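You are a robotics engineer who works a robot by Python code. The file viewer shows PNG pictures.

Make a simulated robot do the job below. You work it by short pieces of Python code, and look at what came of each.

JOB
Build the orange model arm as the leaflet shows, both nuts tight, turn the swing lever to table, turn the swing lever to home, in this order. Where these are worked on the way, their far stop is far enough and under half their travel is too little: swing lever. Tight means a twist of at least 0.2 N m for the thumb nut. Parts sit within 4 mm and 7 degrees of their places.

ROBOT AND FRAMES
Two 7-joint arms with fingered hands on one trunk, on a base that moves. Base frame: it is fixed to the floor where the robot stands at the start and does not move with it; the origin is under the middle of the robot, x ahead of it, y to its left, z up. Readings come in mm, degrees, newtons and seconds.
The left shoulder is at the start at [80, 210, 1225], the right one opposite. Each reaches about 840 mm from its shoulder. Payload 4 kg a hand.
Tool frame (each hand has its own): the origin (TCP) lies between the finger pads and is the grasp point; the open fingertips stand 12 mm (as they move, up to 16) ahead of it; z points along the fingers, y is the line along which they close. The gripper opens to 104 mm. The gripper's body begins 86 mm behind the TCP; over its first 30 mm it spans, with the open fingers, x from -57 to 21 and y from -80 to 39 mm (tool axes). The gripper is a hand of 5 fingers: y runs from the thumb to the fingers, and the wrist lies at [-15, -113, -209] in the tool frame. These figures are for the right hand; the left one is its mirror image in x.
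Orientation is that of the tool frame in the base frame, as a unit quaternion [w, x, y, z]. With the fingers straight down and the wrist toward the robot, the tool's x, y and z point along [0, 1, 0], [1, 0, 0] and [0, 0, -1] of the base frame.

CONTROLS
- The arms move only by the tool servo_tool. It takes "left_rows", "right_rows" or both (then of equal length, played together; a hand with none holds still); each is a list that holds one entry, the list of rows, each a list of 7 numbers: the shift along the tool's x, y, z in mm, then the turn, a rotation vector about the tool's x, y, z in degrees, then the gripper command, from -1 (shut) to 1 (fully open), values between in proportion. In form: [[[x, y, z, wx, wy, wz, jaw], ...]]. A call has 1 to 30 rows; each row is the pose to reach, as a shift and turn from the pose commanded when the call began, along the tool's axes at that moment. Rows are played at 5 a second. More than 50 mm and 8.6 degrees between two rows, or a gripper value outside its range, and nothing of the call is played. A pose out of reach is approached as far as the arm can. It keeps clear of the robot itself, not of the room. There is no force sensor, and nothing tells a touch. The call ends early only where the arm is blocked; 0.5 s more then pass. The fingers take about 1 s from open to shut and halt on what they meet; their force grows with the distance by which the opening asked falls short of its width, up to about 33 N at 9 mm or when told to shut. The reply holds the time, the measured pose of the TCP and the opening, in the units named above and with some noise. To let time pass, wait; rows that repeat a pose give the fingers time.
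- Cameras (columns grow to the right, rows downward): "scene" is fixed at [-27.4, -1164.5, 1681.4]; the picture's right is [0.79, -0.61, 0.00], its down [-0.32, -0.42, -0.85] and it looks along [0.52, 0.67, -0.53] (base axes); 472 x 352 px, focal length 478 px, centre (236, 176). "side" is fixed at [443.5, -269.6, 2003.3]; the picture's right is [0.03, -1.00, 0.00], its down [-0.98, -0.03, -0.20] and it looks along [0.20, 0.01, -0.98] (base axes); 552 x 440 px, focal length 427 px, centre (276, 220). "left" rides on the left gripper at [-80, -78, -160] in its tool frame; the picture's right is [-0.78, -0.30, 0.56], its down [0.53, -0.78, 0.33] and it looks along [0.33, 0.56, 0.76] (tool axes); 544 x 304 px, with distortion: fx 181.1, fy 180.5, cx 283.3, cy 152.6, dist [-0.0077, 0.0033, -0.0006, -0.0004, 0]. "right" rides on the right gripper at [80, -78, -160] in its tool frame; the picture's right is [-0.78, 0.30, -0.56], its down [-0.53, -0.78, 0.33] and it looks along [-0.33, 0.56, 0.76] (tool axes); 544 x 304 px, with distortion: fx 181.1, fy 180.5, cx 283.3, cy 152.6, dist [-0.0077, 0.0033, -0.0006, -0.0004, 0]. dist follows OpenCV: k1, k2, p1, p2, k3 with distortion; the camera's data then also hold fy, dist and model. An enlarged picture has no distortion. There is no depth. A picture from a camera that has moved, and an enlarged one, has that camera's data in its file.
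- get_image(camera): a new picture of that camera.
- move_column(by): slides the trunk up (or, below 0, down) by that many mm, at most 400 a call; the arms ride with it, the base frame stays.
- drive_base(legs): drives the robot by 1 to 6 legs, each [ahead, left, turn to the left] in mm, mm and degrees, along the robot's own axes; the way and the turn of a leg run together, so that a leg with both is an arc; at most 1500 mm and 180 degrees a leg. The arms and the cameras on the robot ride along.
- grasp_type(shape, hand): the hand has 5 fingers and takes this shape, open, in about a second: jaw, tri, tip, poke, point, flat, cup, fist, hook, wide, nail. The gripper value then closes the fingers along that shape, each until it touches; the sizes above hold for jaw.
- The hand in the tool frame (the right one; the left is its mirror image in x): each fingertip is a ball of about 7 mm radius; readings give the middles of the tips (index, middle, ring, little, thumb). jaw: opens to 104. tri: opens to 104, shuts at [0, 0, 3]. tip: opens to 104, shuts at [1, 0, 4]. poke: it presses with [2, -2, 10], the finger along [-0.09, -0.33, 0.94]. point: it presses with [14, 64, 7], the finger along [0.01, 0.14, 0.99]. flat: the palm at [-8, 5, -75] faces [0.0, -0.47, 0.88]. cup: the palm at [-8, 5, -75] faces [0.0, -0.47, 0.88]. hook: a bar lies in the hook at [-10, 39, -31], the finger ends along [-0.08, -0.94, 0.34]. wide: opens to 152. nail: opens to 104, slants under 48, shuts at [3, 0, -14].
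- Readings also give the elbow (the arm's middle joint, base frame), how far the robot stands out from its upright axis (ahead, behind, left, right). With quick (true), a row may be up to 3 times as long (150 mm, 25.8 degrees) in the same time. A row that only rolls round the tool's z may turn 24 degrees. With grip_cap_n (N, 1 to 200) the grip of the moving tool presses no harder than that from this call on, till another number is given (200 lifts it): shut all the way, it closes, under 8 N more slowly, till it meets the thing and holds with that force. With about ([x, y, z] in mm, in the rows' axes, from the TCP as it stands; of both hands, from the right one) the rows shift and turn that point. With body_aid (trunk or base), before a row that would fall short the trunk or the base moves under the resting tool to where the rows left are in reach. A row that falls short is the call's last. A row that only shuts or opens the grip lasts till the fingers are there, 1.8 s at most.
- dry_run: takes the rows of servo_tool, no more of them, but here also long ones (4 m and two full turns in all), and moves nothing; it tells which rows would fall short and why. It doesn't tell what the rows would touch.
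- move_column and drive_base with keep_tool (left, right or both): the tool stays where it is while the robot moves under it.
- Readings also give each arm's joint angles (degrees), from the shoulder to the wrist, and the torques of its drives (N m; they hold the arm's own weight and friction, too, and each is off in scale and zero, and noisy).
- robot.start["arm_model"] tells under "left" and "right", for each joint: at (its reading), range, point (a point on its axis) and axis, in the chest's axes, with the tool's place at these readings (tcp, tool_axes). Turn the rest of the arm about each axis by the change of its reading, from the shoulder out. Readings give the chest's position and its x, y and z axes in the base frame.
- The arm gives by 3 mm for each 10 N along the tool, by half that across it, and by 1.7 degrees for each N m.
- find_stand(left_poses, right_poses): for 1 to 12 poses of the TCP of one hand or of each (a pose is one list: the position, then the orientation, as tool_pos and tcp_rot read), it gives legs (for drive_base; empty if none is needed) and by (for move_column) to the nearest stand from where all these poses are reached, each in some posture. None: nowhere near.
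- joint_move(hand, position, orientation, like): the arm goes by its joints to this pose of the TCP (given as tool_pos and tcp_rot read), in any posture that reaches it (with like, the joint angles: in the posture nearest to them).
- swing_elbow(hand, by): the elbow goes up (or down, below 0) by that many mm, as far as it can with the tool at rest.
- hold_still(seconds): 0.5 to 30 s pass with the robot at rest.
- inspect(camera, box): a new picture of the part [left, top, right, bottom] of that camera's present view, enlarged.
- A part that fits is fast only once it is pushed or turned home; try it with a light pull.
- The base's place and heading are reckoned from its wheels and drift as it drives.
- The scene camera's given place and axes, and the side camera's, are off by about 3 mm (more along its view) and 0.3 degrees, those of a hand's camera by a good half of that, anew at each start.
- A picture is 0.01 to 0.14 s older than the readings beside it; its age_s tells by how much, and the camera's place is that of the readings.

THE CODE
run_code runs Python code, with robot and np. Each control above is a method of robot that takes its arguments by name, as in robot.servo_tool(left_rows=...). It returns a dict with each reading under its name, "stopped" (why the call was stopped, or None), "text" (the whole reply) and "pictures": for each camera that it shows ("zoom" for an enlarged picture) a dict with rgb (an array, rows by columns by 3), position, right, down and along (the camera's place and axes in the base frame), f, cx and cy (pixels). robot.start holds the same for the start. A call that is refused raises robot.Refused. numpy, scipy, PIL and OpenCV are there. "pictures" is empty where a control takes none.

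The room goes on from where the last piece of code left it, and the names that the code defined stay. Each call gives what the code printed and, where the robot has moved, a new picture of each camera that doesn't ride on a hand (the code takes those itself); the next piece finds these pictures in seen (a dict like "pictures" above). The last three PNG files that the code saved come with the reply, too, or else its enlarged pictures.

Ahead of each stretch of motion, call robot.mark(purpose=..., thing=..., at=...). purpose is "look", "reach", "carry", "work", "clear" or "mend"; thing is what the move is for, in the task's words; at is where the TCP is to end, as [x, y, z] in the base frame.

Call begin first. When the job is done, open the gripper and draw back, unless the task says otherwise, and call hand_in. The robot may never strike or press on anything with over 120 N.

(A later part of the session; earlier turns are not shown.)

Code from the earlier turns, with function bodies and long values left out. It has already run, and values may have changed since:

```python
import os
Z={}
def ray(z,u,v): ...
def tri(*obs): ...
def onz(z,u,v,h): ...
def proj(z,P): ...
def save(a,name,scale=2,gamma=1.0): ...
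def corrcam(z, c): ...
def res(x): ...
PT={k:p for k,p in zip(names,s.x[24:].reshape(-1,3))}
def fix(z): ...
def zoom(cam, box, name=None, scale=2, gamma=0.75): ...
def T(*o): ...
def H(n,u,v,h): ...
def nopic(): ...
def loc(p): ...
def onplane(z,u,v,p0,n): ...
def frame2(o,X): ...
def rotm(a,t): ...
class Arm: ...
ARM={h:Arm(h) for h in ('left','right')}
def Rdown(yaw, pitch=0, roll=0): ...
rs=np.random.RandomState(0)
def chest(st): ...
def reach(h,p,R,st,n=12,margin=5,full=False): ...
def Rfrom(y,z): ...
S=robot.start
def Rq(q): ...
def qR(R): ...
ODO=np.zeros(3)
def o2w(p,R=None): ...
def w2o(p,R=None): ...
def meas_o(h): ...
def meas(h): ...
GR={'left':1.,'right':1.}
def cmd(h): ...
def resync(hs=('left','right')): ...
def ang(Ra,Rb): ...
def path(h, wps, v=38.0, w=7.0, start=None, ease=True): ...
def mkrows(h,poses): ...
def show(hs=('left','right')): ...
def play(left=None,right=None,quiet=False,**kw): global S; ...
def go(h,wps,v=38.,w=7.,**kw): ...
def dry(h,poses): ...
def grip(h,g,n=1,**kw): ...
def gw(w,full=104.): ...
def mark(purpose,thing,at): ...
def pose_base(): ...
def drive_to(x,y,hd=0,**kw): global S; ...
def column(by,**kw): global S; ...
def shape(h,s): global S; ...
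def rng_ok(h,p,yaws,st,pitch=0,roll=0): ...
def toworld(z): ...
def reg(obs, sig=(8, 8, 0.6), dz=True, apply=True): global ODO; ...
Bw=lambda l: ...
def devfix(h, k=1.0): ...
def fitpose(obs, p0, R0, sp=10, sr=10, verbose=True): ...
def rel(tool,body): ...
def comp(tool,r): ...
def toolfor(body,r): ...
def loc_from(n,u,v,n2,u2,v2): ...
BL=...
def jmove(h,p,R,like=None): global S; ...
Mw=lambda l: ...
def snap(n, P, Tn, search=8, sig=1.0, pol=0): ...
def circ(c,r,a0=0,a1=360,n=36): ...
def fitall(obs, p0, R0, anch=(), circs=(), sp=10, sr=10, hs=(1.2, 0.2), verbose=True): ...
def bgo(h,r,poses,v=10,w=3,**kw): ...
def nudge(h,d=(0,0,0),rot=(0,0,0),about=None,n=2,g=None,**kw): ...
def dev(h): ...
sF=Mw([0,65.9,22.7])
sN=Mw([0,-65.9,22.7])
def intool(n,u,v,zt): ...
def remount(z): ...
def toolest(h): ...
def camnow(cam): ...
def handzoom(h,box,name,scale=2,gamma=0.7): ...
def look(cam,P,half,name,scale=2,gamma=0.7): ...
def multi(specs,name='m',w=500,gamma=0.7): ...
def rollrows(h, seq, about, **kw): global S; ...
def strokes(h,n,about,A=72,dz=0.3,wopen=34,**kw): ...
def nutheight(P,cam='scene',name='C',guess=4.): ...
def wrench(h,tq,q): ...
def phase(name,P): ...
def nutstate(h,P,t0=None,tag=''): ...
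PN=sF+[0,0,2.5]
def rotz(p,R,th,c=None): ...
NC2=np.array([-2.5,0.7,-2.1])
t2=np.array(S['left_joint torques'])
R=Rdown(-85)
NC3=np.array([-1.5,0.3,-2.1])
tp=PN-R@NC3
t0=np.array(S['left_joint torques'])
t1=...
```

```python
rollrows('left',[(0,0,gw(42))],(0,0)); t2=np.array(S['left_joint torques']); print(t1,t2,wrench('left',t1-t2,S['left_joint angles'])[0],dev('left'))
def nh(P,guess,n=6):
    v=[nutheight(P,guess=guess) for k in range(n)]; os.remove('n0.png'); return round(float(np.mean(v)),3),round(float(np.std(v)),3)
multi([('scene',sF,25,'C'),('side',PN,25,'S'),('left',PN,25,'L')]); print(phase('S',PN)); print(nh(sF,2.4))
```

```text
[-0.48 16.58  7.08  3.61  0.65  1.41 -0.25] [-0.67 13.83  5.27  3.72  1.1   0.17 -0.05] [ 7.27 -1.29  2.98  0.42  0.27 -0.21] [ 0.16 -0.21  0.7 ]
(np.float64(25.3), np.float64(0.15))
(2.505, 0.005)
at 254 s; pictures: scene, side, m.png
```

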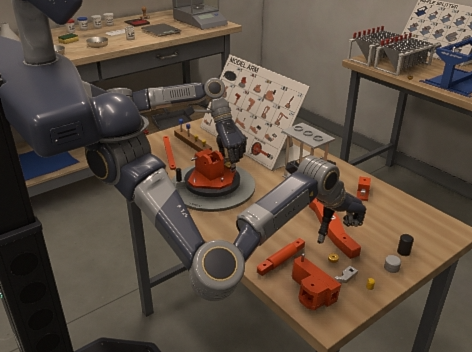

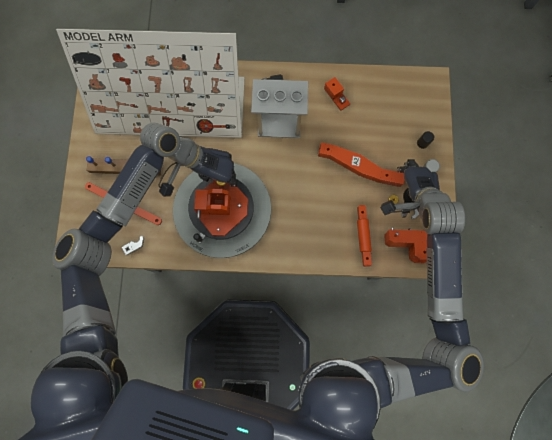

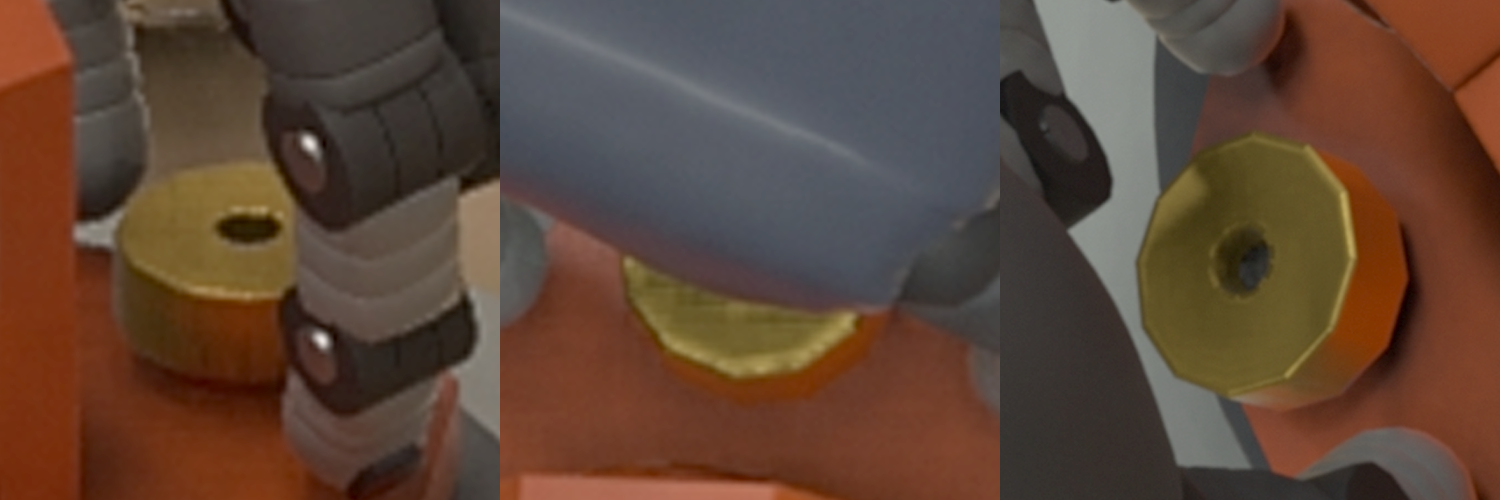

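```python
R=Rdown(-84); tp=PN-R@np.array([-8.5,-14,-2.1])
go('left',[(tp,R,gw(60))],v=7,w=8.3)
t0=np.array(S['left_joint torques']); nutstate('left',PN,t0,'0')
nudge('left',R[:,1]*17,n=3,quiet=True); nutstate('left',PN,t0,'1'); print(S['left_fingertips'][4])
```

```text
left at [ 778.96 -131.06  910.  ] dev [-0.39 -0.22  0.7 ] rot [-0.46  0.09 -0.04] w 58.5 q [ 22.  62. -65.  61.  84. -73. -55.] el [ 532.  161. 1079.]
phase (np.float64(24.2), np.float64(0.18)) tips rel nut (tool axes) [[8.7, 51.0, 6.0], [17.0, 10.7, -46.1], [7.5, -24.0, 4.3]] dev [-0.39 -0.22  0.7 ] wrench [0. 0. 0. 0. 0. 0.]
phase (np.float64(24.9), np.float64(0.15)) tips rel nut (tool axes) [[9.9, 65.1, 6.5], [18.2, 24.8, -45.6], [9.9, -15.7, 4.0]] dev [0.44 2.75 0.1 ] wrench [ 3.83 -5.81  0.07  0.22  1.05 -0.64]
[0.6, -44.0, 2.0]
at 260 s; pictures: scene, side, m0.png, m1.png
```

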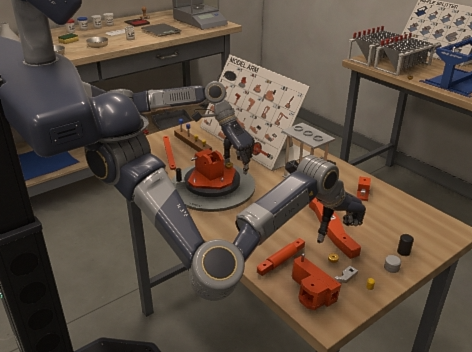

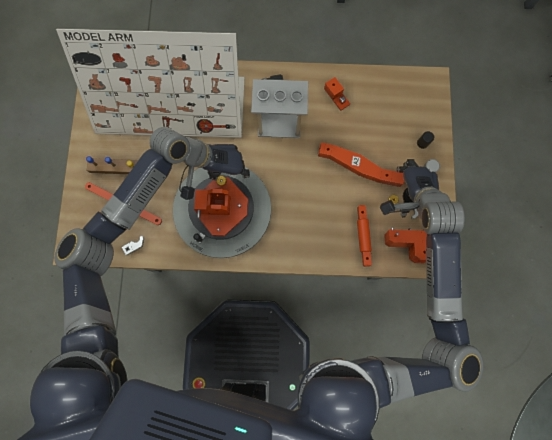

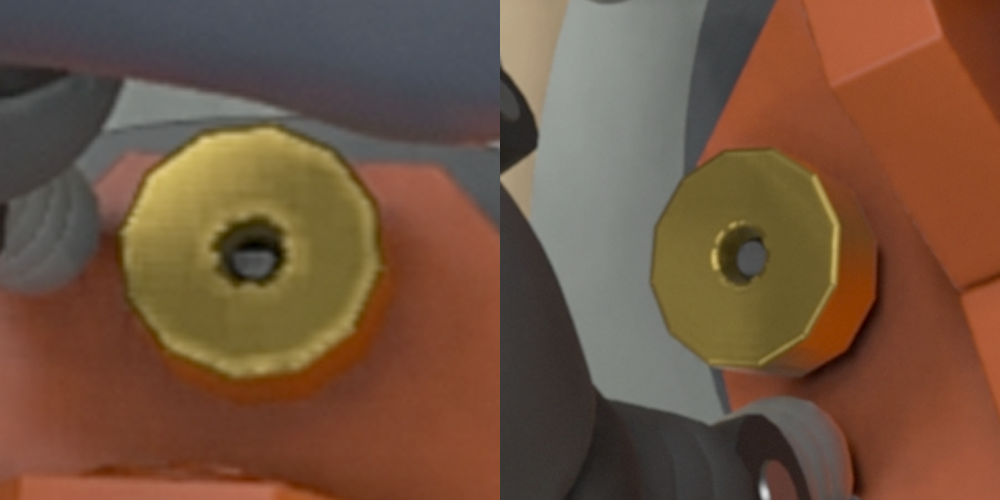

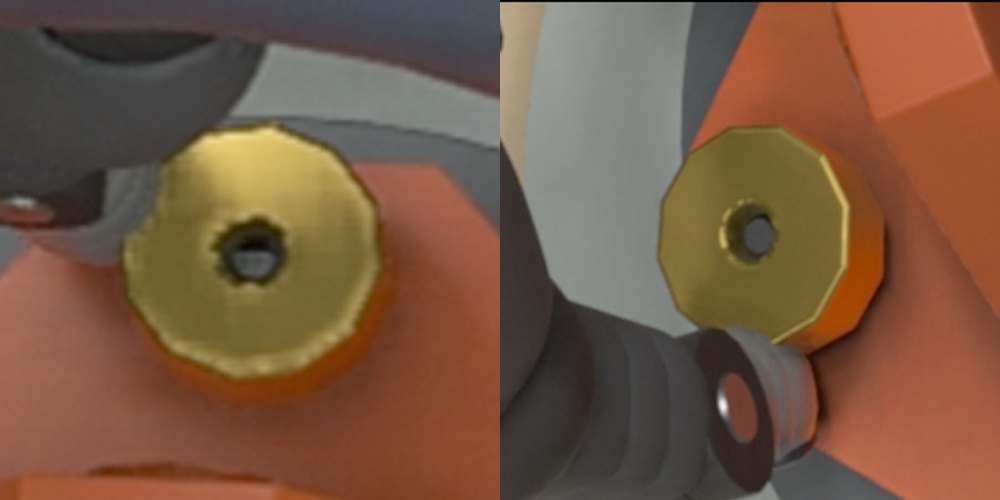

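```python
t0b=np.array(S['left_joint torques'])
grip('left',gw(20),grip_cap_n=200,quiet=True); nutstate('left',PN,t0b,'1'); print(S['left_fingertips'][4],S['left_fingertips'][0],S['left_joint torques'],t0b,t0)
```

```text
phase (np.float64(22.8), np.float64(0.13)) tips rel nut (tool axes) [[6.6, 40.6, 3.5], [16.8, 27.9, -47.1], [11.9, 21.5, 3.5]] dev [ 0.28 -1.35 -0.3 ] wrench [-0.55  6.38 -0.13  0.38  0.19 -0.09]
[3.2, -10.8, 1.0] [-2.1, 8.3, 1.0] [-0.19, 13.67, 4.7, 3.24, 0.58, -0.51, 0.0] [-2.84 13.73  5.2   4.81  1.85  0.69  0.06] [-0.33 13.7   5.34  4.09  0.84  0.43 -0.01]
at 264 s; pictures: scene, side, m1.png
```

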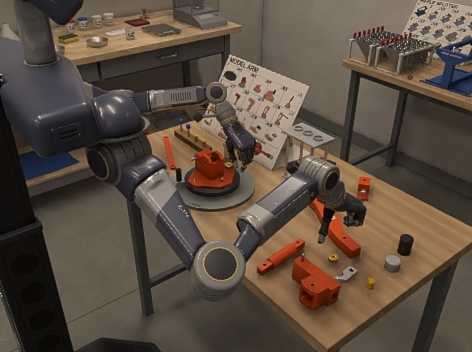

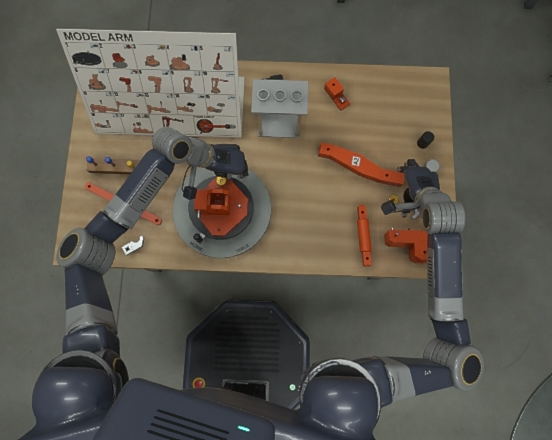

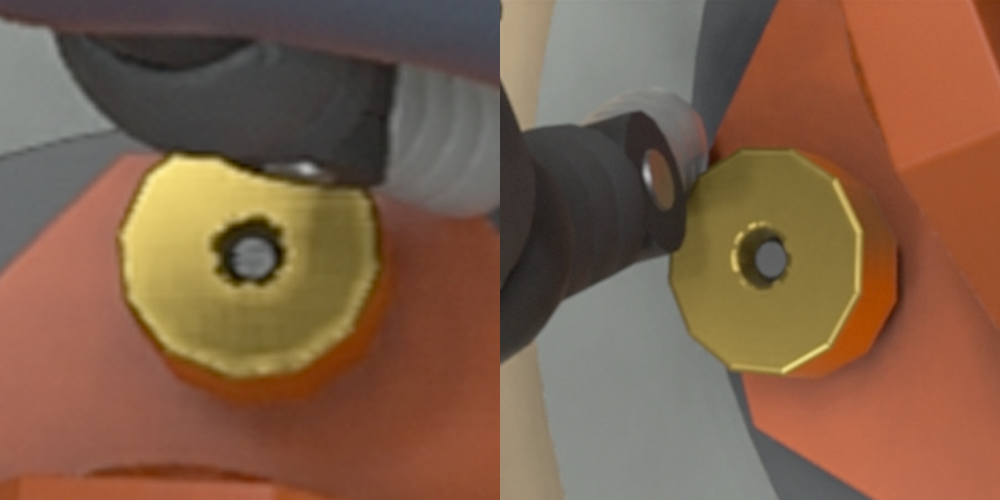

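```python
R=Rdown(-80); tp=PN-R@np.array([-0.5,0.7,-2.1]); p,Rc=cmd('left')
go('left',[(p+[2,8,16],Rc,gw(40)),(tp+[0,0,16],R,gw(80)),(tp,R,1)],v=10,quiet=True)
shape('left','tri')
t0=np.array(S['left_joint torques'])
grip('left',-1,grip_cap_n=200,quiet=True); nutstate('left',PN,t0,'0')
def twist(h,P,lat,deg,n=3):
    # roll clockwise about the nut's axis while loading the fingers sideways (toward -x of the tool)
    p,R=cmd(h); out=[]
    for k in range(1,n+1):
        q,Q=rotz(p,R,-deg*k/n,P); out.append((q-Q[:,0]*lat*k/n,Q,GR[h]))
    play(**{h:out},quiet=True)
twist('left',PN,7,6); nutstate('left',PN,t0,'1')
```

```text
[[-8.9, 59.8, 3.1], [9.0, 52.6, 3.5], [25.1, -6.2, -55.6], [36.0, -7.9, -62.4], [0.3, -59.5, 2.5]]
phase (np.float64(29.4), np.float64(0.54)) tips rel nut (tool axes) [[-7.3, -2.9, 2.2], [10.1, -1.2, 2.5], [-1.1, -33.5, 3.0]] dev [ 0.35 -0.6   1.7 ] wrench [-1.11 -1.33 -2.85  0.12 -0.37  0.26]
phase (np.float64(25.3), np.float64(1.06)) tips rel nut (tool axes) [[-8.7, -2.3, 3.3], [8.6, -1.5, 3.7], [-4.0, -32.7, 4.1]] dev [ 5.75 -0.05  0.5 ] wrench [-8.69  0.54 -5.84 -0.63  0.1  -0.21]
at 278 s; pictures: scene, side, m0.png, m1.png
```

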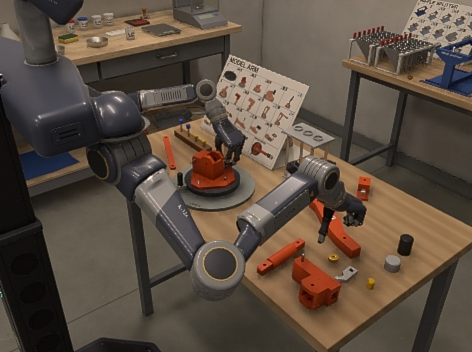

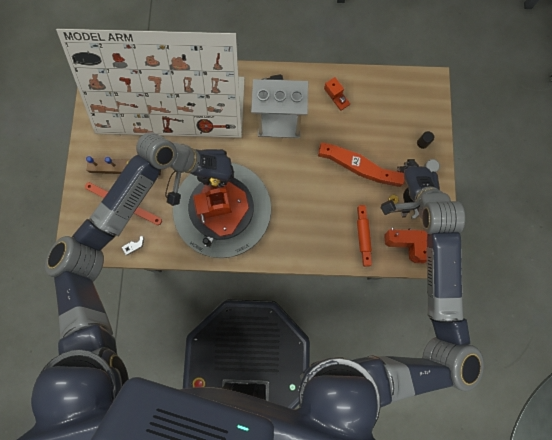

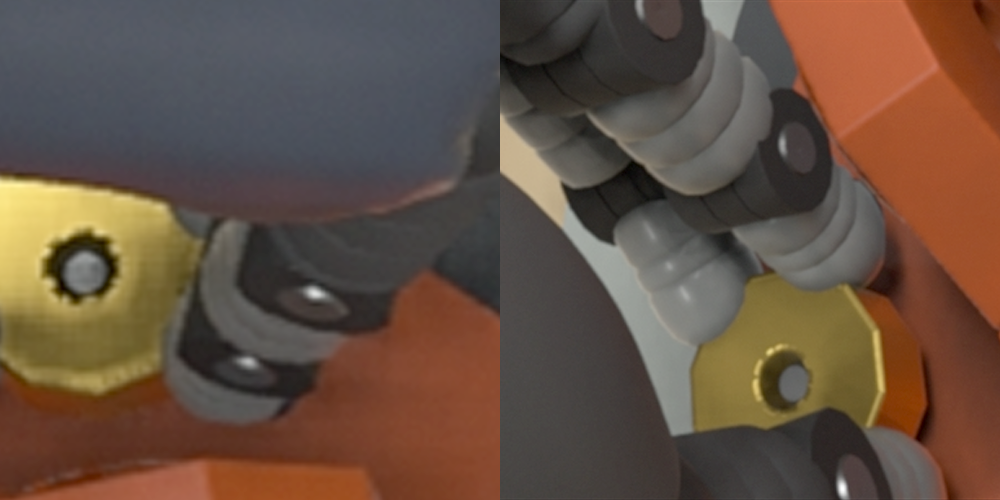

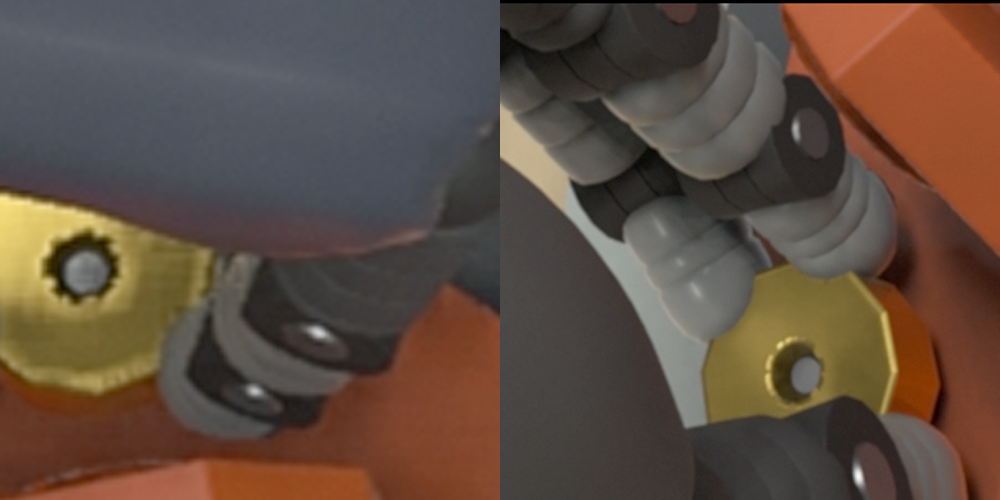

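```python
mark('mend','thumb nut',PN)
nn=onz(Z['S'],83,268,PN[2]); print(nn-PN)
R=Rdown(-80); tp=PN-R@np.array([-0.5,-1.0,-1.5]); pm=meas('left')[0]
q=pm+(PN-nn)*[1,1,0]+[0,-1.5,0]
play(left=[(pm+[0.5,-5,0],Rdown(-85),-1),((pm+q)/2+[1,-3,0],Rdown(-84),-1),(q,Rdown(-83),-1)],grip_cap_n=14,quiet=True)
play(left=[(q+[0,4,0],Rdown(-82),gw(40)),((q+tp)/2,Rdown(-81),gw(44)),(tp,R,gw(36))],quiet=True)
t0=np.array(S['left_joint torques']); nutstate('left',PN,t0,'0')
```

```text
[-2.4  16.57  0.  ]
phase (np.float64(24.5), np.float64(0.16)) tips rel nut (tool axes) [[-6.0, 28.2, 4.5], [10.4, 26.4, 4.4], [1.0, -27.5, 4.7]] dev [ 0.85  0.76 -0.3 ] wrench [0. 0. 0. 0. 0. 0.]
at 281 s; pictures: scene, side, m0.png
```

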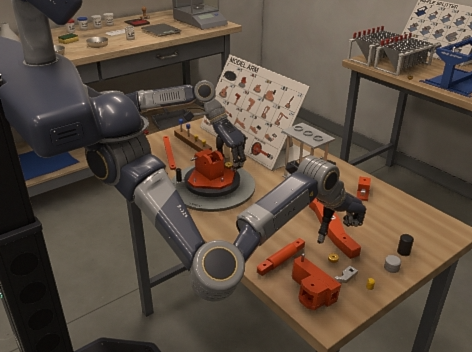

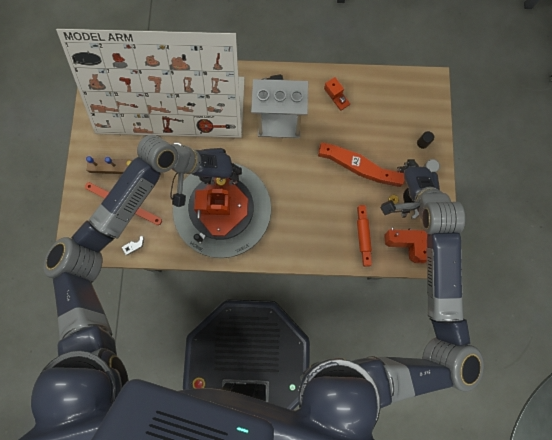

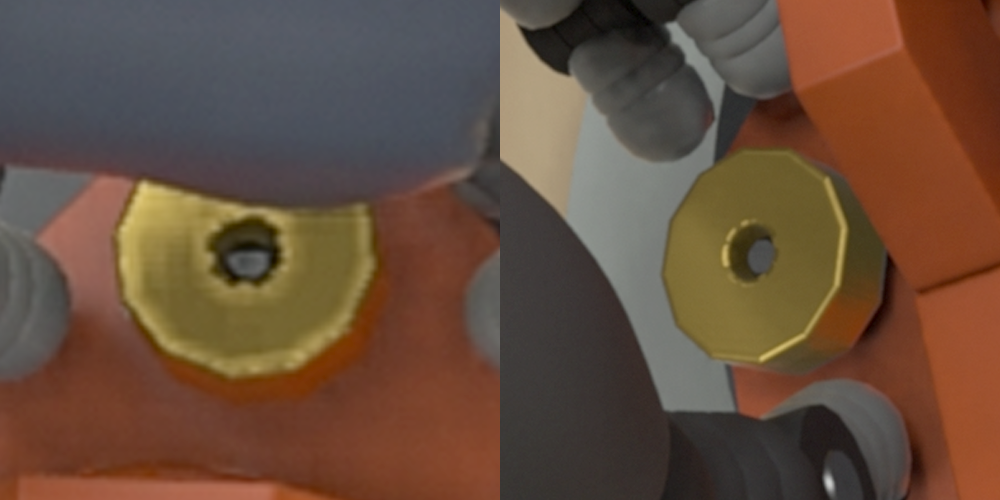

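```python
mark('work','thumb nut',PN)
nudge('left',(-0.8,0,-0.8),n=1,quiet=True)
grip('left',-1,grip_cap_n=30,quiet=True)
twist('left',PN,7,6); t1=nutstate('left',PN,t0,'1'); print(t1-t0)
```

```text
phase (np.float64(25.1), np.float64(0.14)) tips rel nut (tool axes) [[-11.7, 10.2, 4.3], [7.4, 14.7, 3.9], [-2.2, -16.7, 4.3]] dev [4.72 1.19 0.9 ] wrench [-5.18 -0.5   0.27 -0.61  0.38 -0.5 ]
[-1.37 -1.64 -1.08  1.24  1.55 -1.17  0.05]
at 286 s; pictures: scene, side, m1.png
```

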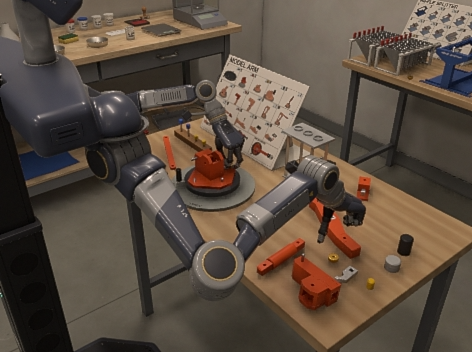

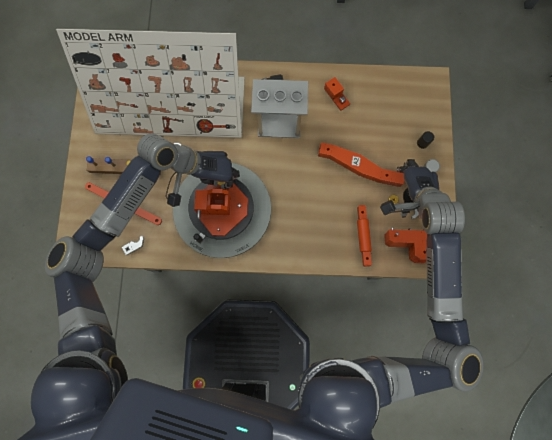

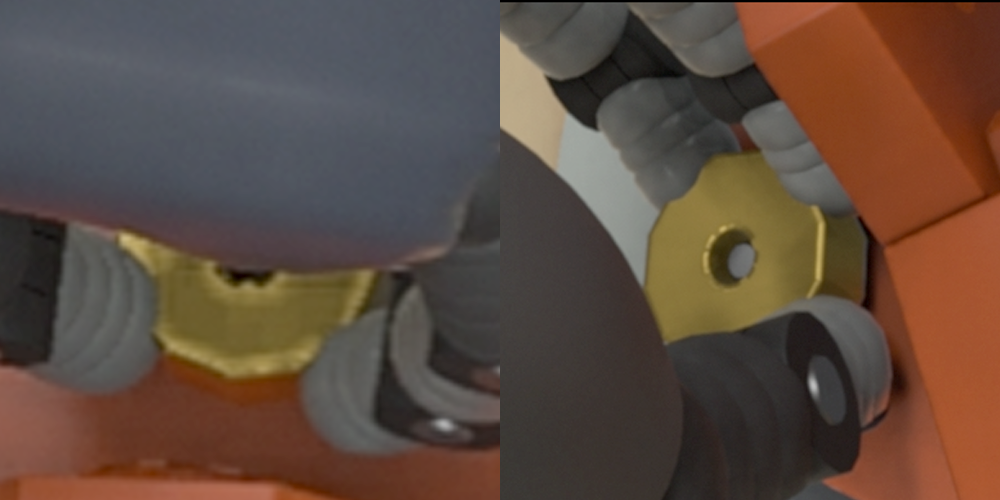

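```python
def wrench2(h,tq,q,sT=0.06):
    a=ARM[h]; x,R,A,P=a.fk(np.radians(q)); R=R[0]; J=np.concatenate([np.cross(A[0],(x[0]-P[0])/1000)@R,A[0]@R],1)
    sg=np.array([.5,.6,.4,.4,.15,.15,.03])+0.07*np.abs(tq); M=np.vstack([J/sg[:,None],np.c_[np.zeros((2,3)),np.eye(2)/sT,np.zeros(2)]]); y=np.r_[tq/sg,0,0]
    w=np.linalg.lstsq(M,y,rcond=None)[0]; return w,np.sqrt(np.diag(np.linalg.inv(M.T@M)))[[0,5]],J@w-tq
for nm,d,q in [('1',[-0.55,-0.42,-0.76,0.6,0.56,-0.85,-0.02],[24,58,-61,66,78,-75,-52]),('2',[1.3,2.79,2.07,-0.65,-1.12,1.48,-0.29],[22,60,-61,63,81,-78,-58]),('5',[-1.44,-1.17,-0.16,1.09,0.96,-0.57,-0.11],[12,67,-59,42,89,-91,-88]),('long',[-2.0,-2.75,-1.01,2.13,1.62,-1.99,-0.07],[12,67,-59,42,89,-91,-90]),('tip',[0.19,2.75,1.81,-0.11,-0.45,1.24,-0.2],[18,63,-60,54,85,-82,-72]),('thumb',[-2.65,0.06,0.5,1.57,1.27,1.2,0.06],[22,62,-65,61,84,-73,-55]),('now',t1-t0,S['left_joint angles'])]:
    print(nm,*wrench2('left',np.array(d),q))
nopic()
```

```text
1 [-3.73 -1.06 -1.   -0.   -0.    0.19] [0.75 0.06] [-0.04 -0.27  0.2   0.1  -0.05 -0.02 -0.  ]
2 [ 7.81 -0.5  -1.39  0.01  0.    0.03] [0.91 0.08] [ 0.37  0.08 -0.29 -0.13  0.16  0.07 -0.  ]
5 [-2.06  3.47 -0.58 -0.01  0.    0.28] [0.75 0.06] [-0.5   0.27  0.05 -0.02 -0.14 -0.03  0.  ]
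long [-7.81  5.49 -1.8  -0.01  0.01  0.53] [1.07 0.07] [-0.9   0.46  0.25 -0.34 -0.26 -0.13  0.  ]
tip [ 5.93 -0.28 -1.8   0.01 -0.    0.01] [0.88 0.07] [ 0.5  -0.25 -0.35  0.03  0.13  0.1  -0.  ]
thumb [ 0.87  7.27 -0.63 -0.01 -0.    0.  ] [0.85 0.06] [-0.46 -0.11  0.27  0.01 -0.14 -0.07  0.  ]
now [-6.56  0.69 -1.34 -0.01 -0.01  0.25] [0.85 0.06] [-0.49  0.09  0.12  0.41 -0.36 -0.07  0.  ]
at 286 s; pictures: none, as the robot has not moved
```

```python
pm,Rm=meas('left')
mark('clear','thumb nut',[760,150,1050])
pl=[(pm+[0.5,0,-0.5],cmd('left')[1],-1),(pm+[1,0,0],cmd('left')[1],gw(38))]
pl+=path('left',[(pm+[4,0,45],Rdown(-82),gw(42),18),([785,-60,1020],Rdown(-60)),([760,170,1040],Rdown(-20),gw(50))],start=pl[-1])
print(dry('left',pl)[:60])
play(left=pl)
look('right',PT['nutR'],110,'R11')
test=path('right',[([744,-589,864],Rdown(0)),([730,-540,980],Rdown(-10)),([640,-220,1000],Rdown(-55)),(sN+[0,0,30],Rdown(-62)),(sN+[0,0,2],Rdown(-62)),(sN+[0,0,2],Rdown(-132))])
print(len(test),dry('right',test))
```

```text
every row is in reach
left fingertips at the last pose, as n
left at [ 759.92  170.23 1039.6 ] dev [-0.08  0.23 -0.4 ] rot [-0.2   0.28 -0.19] w 49.6 q [ 64.  68. -59.  88.  69. -81.  -7.] el [ 399.  302. 1108.]
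31 every row is in reach
right fingertips at the last pose, as now bent (base frame): [[606.0, -162.0, 908.0], [593.0, -152.0, 907.0], [624.0, -92.0, 966.0], [616.0, -84.0, 972.0], [678.0, -68.0, 909.0]]
at 291 s; pictures: scene, side, R11.png
```

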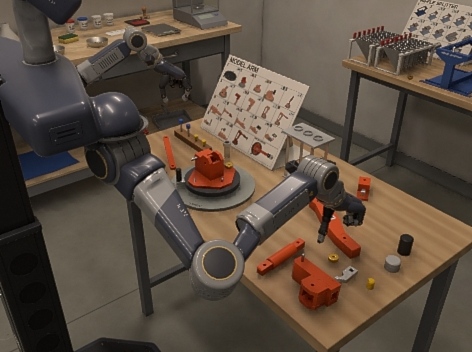

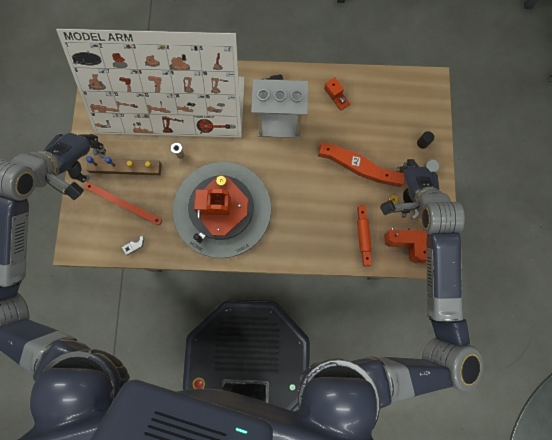

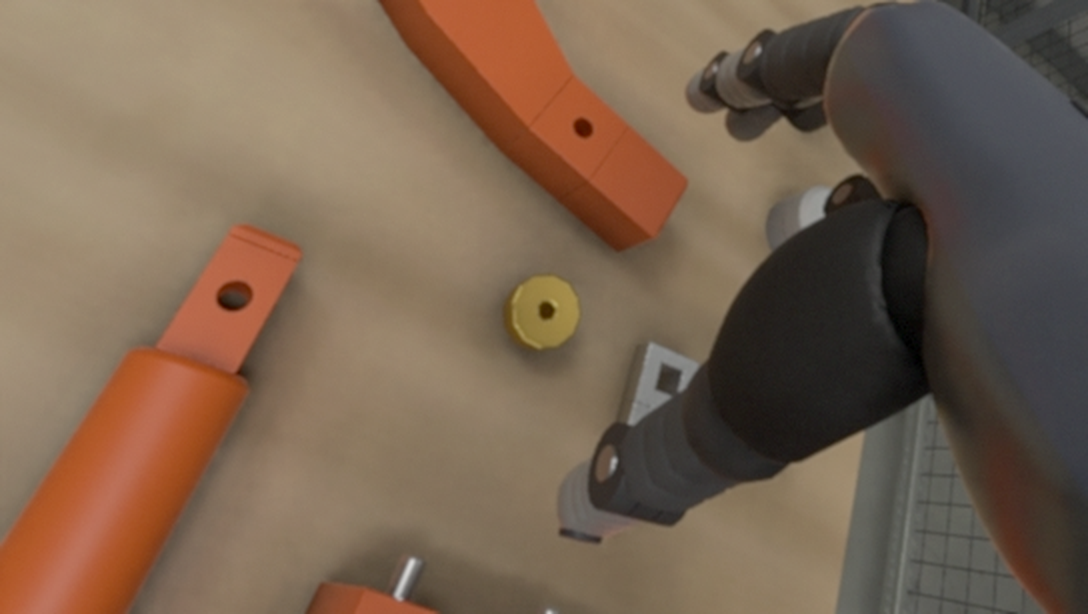

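```python
x=reg([('R11',PT['nutR'],547,310),('R11',PT['a2B'],584,127),('R11',PT['faF'],234,295)],sig=(2,2,.2),apply=False)
n=onz(Z['R11'],547,310,865.4); print(n,PT['nutR'])
R=Rdown(-60); g=np.array([n[0],n[1],863.5])-R[:,1]*0.7
mark('reach','thumb nut',g)
go('right',[(g+[0,0,40],Rdown(-52),gw(45)),(g+[0,0,20],R,gw(38),12),(g,R,gw(37),12)],v=26)
grip('right',-1,grip_cap_n=12,quiet=True); print(S['right_fingertips'],S['right_gripper_width'])
multi([('right',g,30,'R')],name='m0')
mark('carry','thumb nut',sN+[0,0,12])
R2=Rdown(-63); tp=sN+[0,0,14.5+7-1.5]-R2[:,1]*1.2
pr=path('right',[(g+[0,0,45],R,None,20),([700,-470,985],R),([628,-220,985],R2),(tp+[-3,-8,28],R2),(tp,R2,None,12)])
print(dry('right',pr)[:50]); play(right=pr)
multi([('scene',sN+[0,0,10],30,'C'),('side',sN+[0,0,18],30,'S'),('right',sN+[0,0,18],30,'R')])
```

```text
ODO [-0.56 -3.64 -0.69 -0.78] res mm [ 0.1 -0.1 -0.6 -0.1  0.2  0.2]
[ 742.81 -590.78  865.4 ] [ 743.7  -588.89  865.86]
right at [ 741.47 -589.38  863.2 ] dev [-0.99  0.79 -0.3 ] rot [0.11 0.03 0.26] w 36.9 q [ 62.  51. -78.  84.  14. -85.  74.] el [ 395. -591. 1034.]
[[9.0, 16.4, 4.1], [-9.1, 12.7, 4.2], [-25.0, -6.1, -55.0], [-37.5, -8.4, -60.6], [0.5, -22.3, 2.6]] 20.0
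every row is in reach
right fingertips at the last
right at [ 636.68 -114.15  929.9 ] dev [-0.4   2.04  1.  ] rot [-0.2  -0.16  0.09] w 17.2 q [ -20.   96. -117.   74.   87. -100.  154.] el [ 588. -289. 1266.]
at 301 s; pictures: scene, side, m0.png, m.png
```

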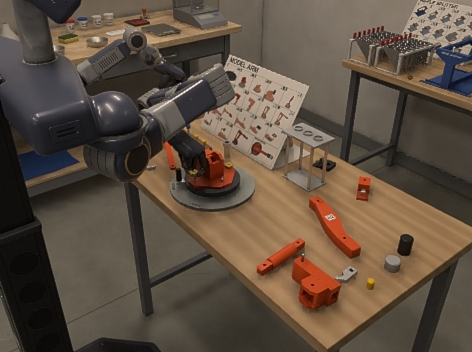

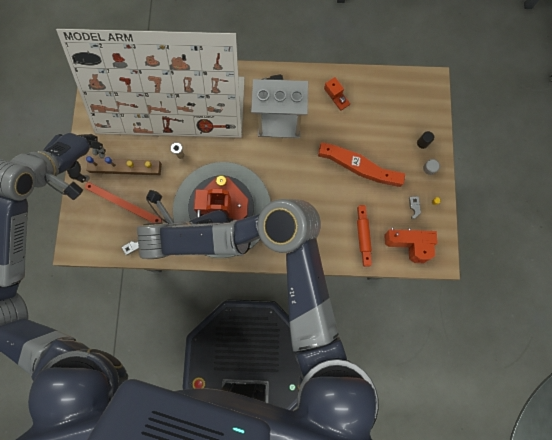

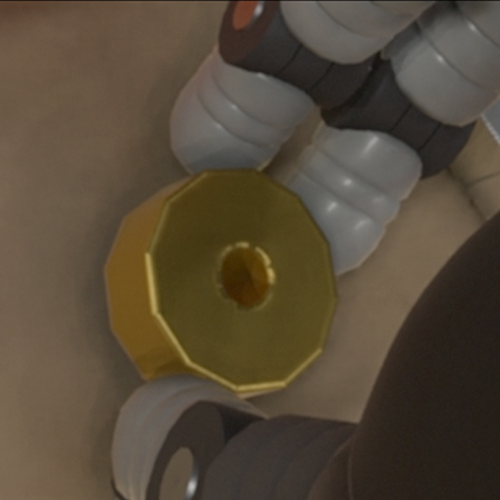

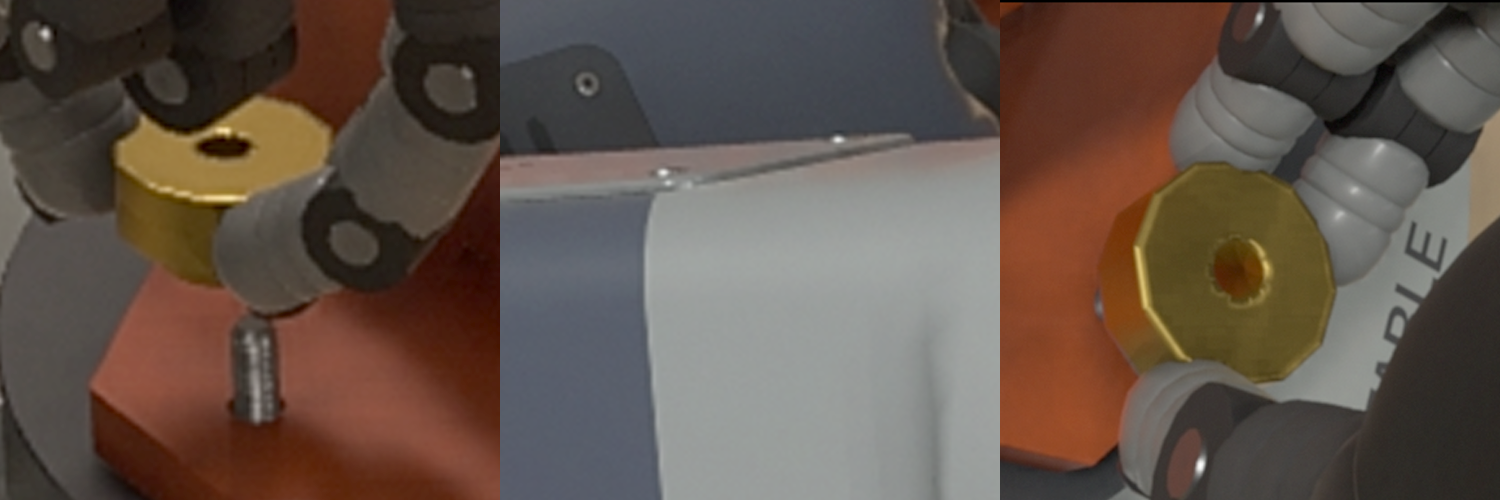

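```python
multi([('right',sN+[0,0,15],70,'R'),('left',sN+[0,0,10],60,'L')],w=700)
print(proj(Z['R'],np.array([Mw([15.6,-79.8,9.4]),PT['lever'],Mw(BL['peg']),sN])),proj(Z['L'],np.array([PT['lever'],sN,Mw(BL['rearR'])])),proj(Z['C'],sN))
```

```text
[[361.5  386.52]
 [238.88 641.04]
 [159.91 386.52]
 [312.3  364.48]] [[1070.14  627.84]
 [1001.2   388.39]
 [ 562.91  407.97]] [253.61 320.65]
at 301 s; pictures: m.png
```

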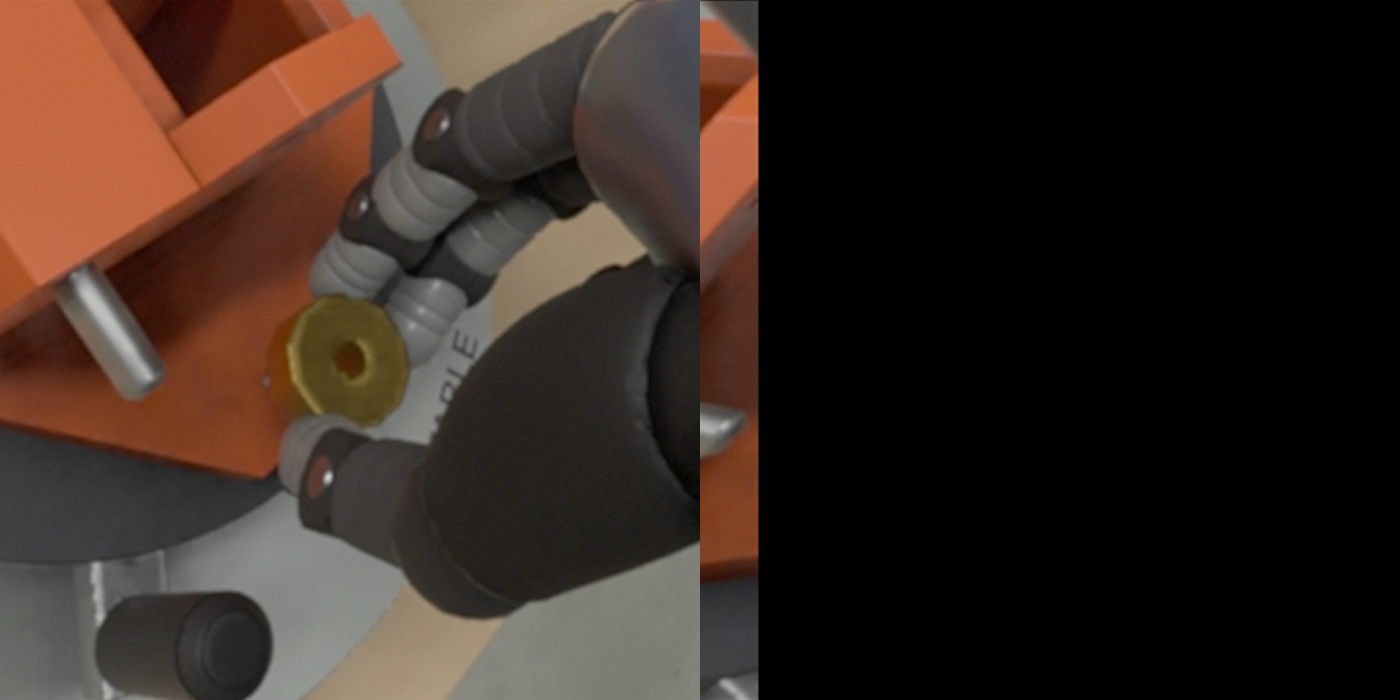

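```python
an=[('R',PT['lever'],234,648),('R',Mw(BL['peg']),146,385),('R',Mw([-15.6,-79.8,9.4]),268,478),('R',Mw([26,-25.3,69]),402,64),('R',Mw(BL['flatR']),202,186),('R',Mw(BL['rearR']),36,286)]
nb=fitall([('R',[0,0,0],351,359),('C',[0,0,0],224,146)],sN+[0,0,22],np.eye(3),anch=an,hs=(2.5,0.4))[0]
print(nb-sN, 'in tool',intool('R',351,359,-2.0),S['right_fingertips'])
d=sN-nb
nudge('right',(d[0],d[1],-(nb[2]-sN[2]-17.5)),n=2)
multi([('scene',sN+[0,0,10],30,'C'),('right',sN+[0,0,15],70,'R')],w=600)
print(proj(Z['C'],sN+[0,0,17.5]))
```

```text
fit shift [0.06 4.92 0.18] rot [-0. -0. -0.] sd [ 0.36  0.43  0.42 10.   10.   10.  ] 
 cams ['right'] [ 1.15  1.62  2.86  0.43 -0.22  0.1 ] 
 res [-0.  -0.1 -0.1  0.  -0.1  0.1  0.9  0.4 -0.5 -0.3  0.2 -0.1 -0.4  0.2  0.2 -0. ]
[ 0.06  4.92 22.18] in tool [ 2.46 -2.85 -2.  ] [[8.8, 15.3, 4.0], [-9.0, 12.5, 2.6], [-24.6, -4.8, -66.2], [-37.0, -5.3, -70.9], [0.8, -19.2, 2.9]]
right at [ 636.88 -121.45  923.8 ] dev [-0.14 -0.34 -0.42] rot [-0.09 -0.14  0.09] w 16.9 q [ -19.   96. -117.   75.   87.  -99.  155.] el [ 590. -294. 1263.]
[296.73 236.01]
at 302 s; pictures: scene, side, m.png
```

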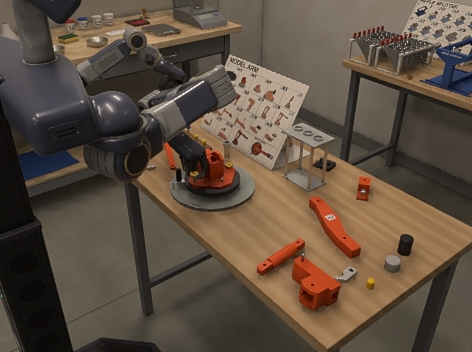

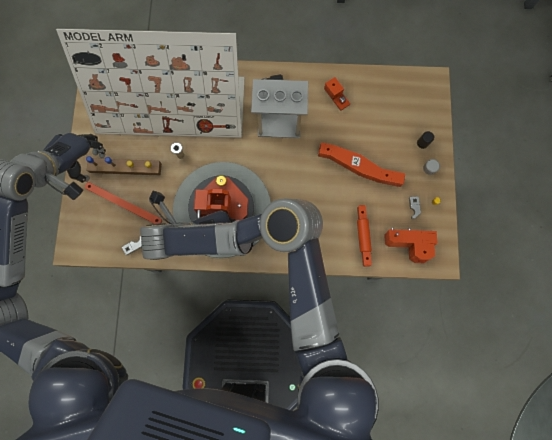

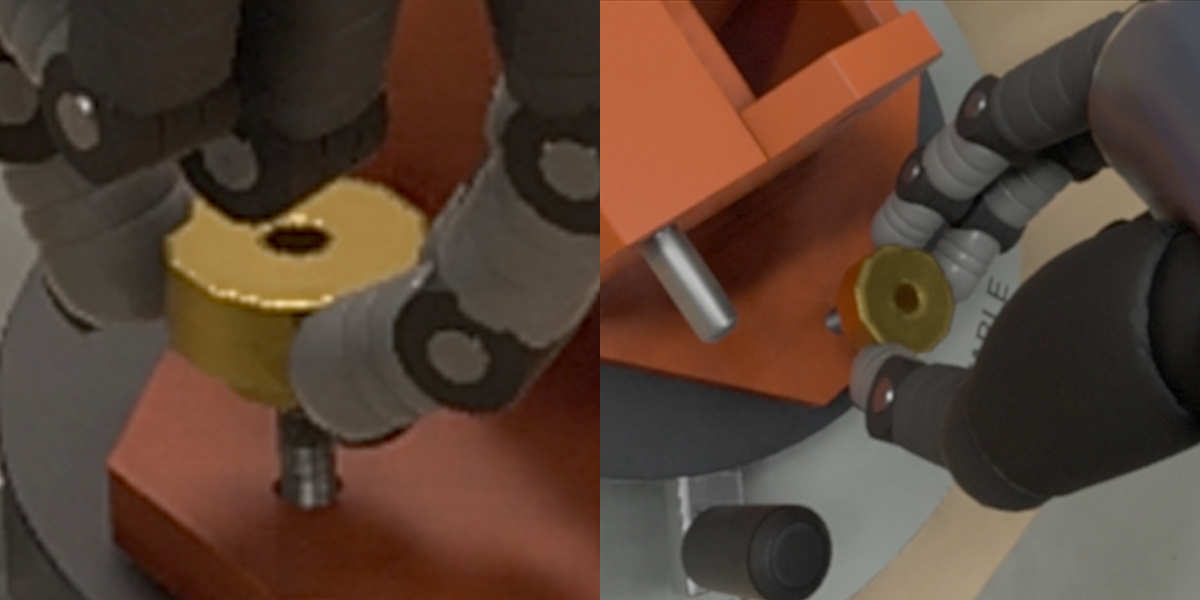

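```python
an=[('R',PT['lever'],801,553),('R',Mw(BL['peg']),718,328),('R',Mw([-15.6,-79.8,9.4]),822,405),('R',Mw([26,-25.3,69]),942,52),('R',Mw(BL['flatR']),767,160),('R',Mw(BL['rearR']),622,246)]
nb=fitall([('R',[0,0,0],906,297),('C',[0,0,0],297,239)],sN+[0,0,17],np.eye(3),anch=an,hs=(2.5,0.4))[0]
d=sN-nb; print(d)
nudge('right',(0.7*d[0],0.7*d[1],-2),n=1,quiet=True)
nudge('right',(0,0,-(nb[2]-sN[2]-2-4.5)),n=3)
multi([('scene',sN+[0,0,3],30,'C'),('right',sN+[0,0,7],50,'R')],w=500)
print(proj(Z['C'],sN+[0,0,6.8]))
```

```text
fit shift [-0.93 -1.12  1.  ] rot [ 0.  0. -0.] sd [ 0.39  0.47  0.43 10.   10.   10.  ] 
 cams ['right'] [ 0.83  1.37  1.59  0.19  0.15 -0.11] 
 res [-0.  -0.2 -0.2  0.  -1.4  0.3  0.9  0.7  0.5 -0.4 -0.1  0.1 -0.3 -0.1  0.1 -0.1]
[  0.93   1.12 -18.  ]
right at [ 637.21 -119.36  912.8 ] dev [-0.46  0.97  2.08] rot [-0.2  -0.16  0.09] w 16.4 q [ -19.   94. -118.   74.   85.  -98.  155.] el [ 589. -292. 1252.]
[248.62 223.09]
at 303 s; pictures: scene, side, m.png
```

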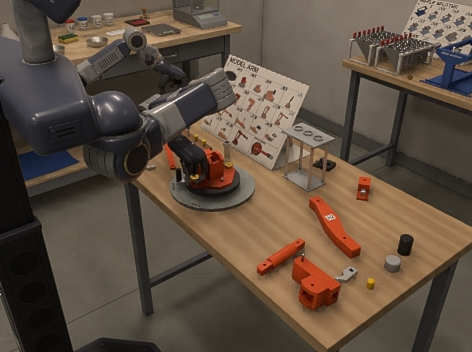

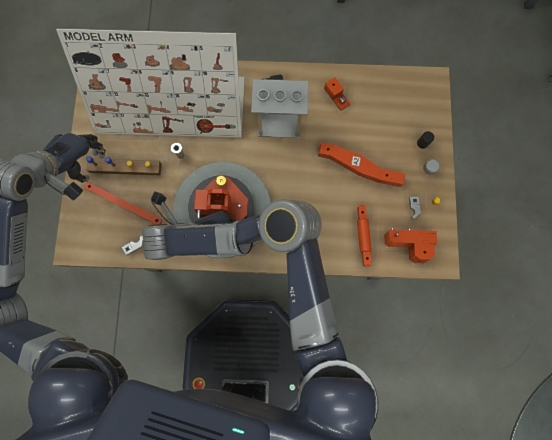

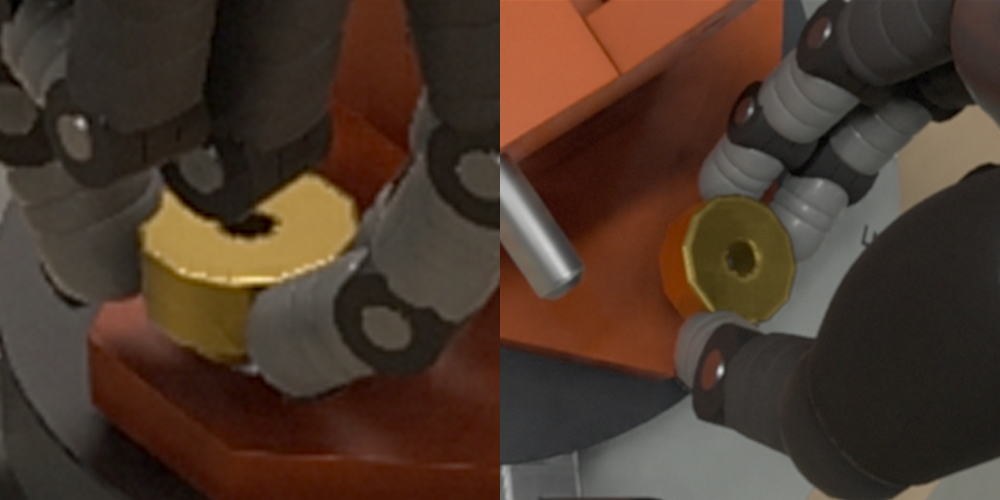

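```python
mark('work','thumb nut',sN)
p,R=cmd('right'); ax=p+R@np.array([2.3,-2.4,0])+dev('right')*[1,1,0]*0.5; print(ax,sN)
test=[(*rotz(p,R,-a,ax),-1) for a in np.arange(8,73,8)]; print(dry('right',test)[:300])
rollrows('right',[(0,17,-1),(0,34,-1),(0,51,-1),(0,68,-1)],(2.3,-2.4)); show(['right'])
multi([('scene',sN+[0,0,15],60,'C'),('right',sN+[0,0,7],60,'R')],w=500)
```

```text
[ 638.4  -116.66  910.72] [ 637.63 -117.26  908.9 ]
right hand would fall short: row 7, 8, 9 (row 7: joint 3, 7 at its end (1 is at the shoulder); short by 2.0 mm and 8.0 degrees; another posture of the arm reaches the last pose; with body_aid the robot looks for a place from which the rows are in reach)
right fingertips at the last pose, as now bent
right at [ 635.54 -117.63  912.4 ] dev [ 0.21 -0.18  1.68] rot [-0.09  0.41 20.38] w 16.9 q [ -32.   99. -146.   50.  135.  -96.  173.] el [ 556. -230. 1292.]
at 305 s; pictures: scene, side, m.png
```

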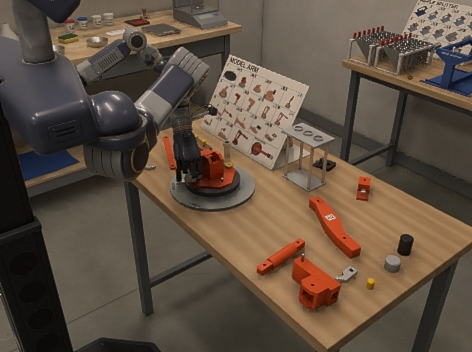

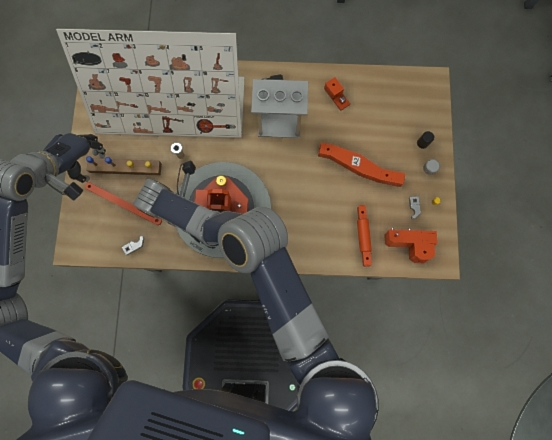

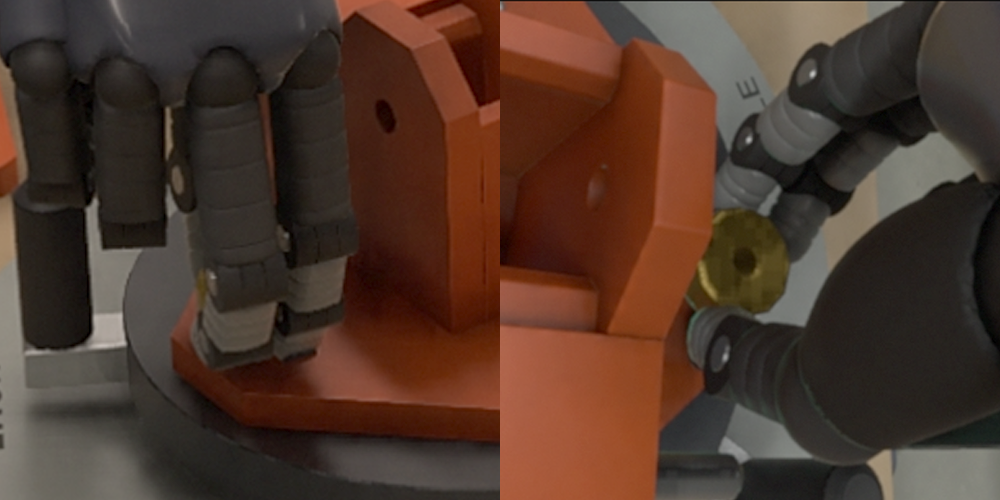

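```python
print(S['text'][:400])
print(robot.dry_run(right_rows=[[[0,0,0,0,0,0,-1]]])['text']); t=meas_o('right'); print([t[0]+t[1]@np.array(f) for f in S['right_fingertips']][:2])
def stand():
    b=pose_base(); p=o2w([b[0],b[1],0]); return (p[0],p[1],b[2]+ODO[2],S['chest position'][2])
print(stand())
def family(h,p,R,st,q0,n=60,margin=3,spread=25):
    c,Rz=chest(st); a=ARM[h]; q=np.radians(np.array(q0)+spread*rs.randn(n,7)); q=np.clip(q,a.rng[:,0],a.rng[:,1])
    q,e,er,P=a.ik(Rz.T@(np.array(p,float)-c),Rz.T@R,q,it=40,margin=np.radians(margin)); ok=(e<1)&(er<0.5)&(np.sign(q[:,5])==np.sign(q0[5]))&(np.abs(np.degrees(q)-q0).max(1)<110)
    return np.degrees(q[ok]),P[ok,3]@Rz.T+c
st=stand()
for dy in (0,80,160):
  for zc in (1100,1160,1225,1300,1380):
    s2=(st[0],st[1]+dy,st[2],zc)
    print(dy,zc,[y for y in range(-60,-140,-10) if len(family('right',sN+[0,0,1],Rdown(y),s2,[-25,94,-125,65,100,-98,160],n=24)[0])])
nopic()
```

```text
t: 304.8
left_tool_pos: [756.6, 178.1, 1040.9]
left_tcp_rot: [0.0, 0.816, 0.578, -0.003]
left_gripper_width: 49.6
left_shape: tri
left_fingertips: [[-8.6, 32.1, 3.9], [9.7, 32.1, 4.6], [24.9, -7.4, -55.0], [36.5, -8.4, -61.6], [-0.5, -33.3, 3.7]]
left_joint angles: [63.9, 68.2, -59.7, 88.6, 69.2, -80.7, -6.8]
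left_joint torques: [-0.52, 12.7, 6.24, 2.51, 0.39, 0.62, -0.05]
left_elbow: [401.8, 301.
every row is in reach
right fingertips at the last pose, as now bent (base frame): [[641.0, -131.0, 907.0], [625.0, -122.0, 908.0], [616.0, -102.0, 977.0], [605.0, -97.0, 982.0], [643.0, -95.0, 908.0]]
[array([ 639.37, -129.44,  908.33]), array([ 623.88, -121.09,  909.  ])]
(np.float64(218.64845579294283), np.float64(-163.23990703031558), np.float64(-0.11072763386847806), 1226.7)
0 1100 [-60, -70, -80, -90, -100]
0 1160 [-60, -70, -80, -90, -100]
0 1225 [-60, -70, -80, -90, -100]
0 1300 [-60, -70, -80, -90, -100]
0 1380 [-60, -70, -80, -90, -100, -110, -120]
80 1100 [-60, -70, -80, -90, -100]
80 1160 [-60, -70, -80, -90, -100]
80 1225 [-60, -70, -80, -90]
80 1300 [-60, -70, -80, -90]
80 1380 [-60, -70, -80, -90, -100, -110]
160 1100 [-60, -70, -80, -90, -100]
160 1160 [-60, -70, -80, -90, -100, -110]
160 1225 [-60, -70, -80, -90]
160 1300 [-60, -70, -80, -90]
160 1380 [-60, -70, -80, -90, -100, -110]
at 305 s; pictures: scene, side
```

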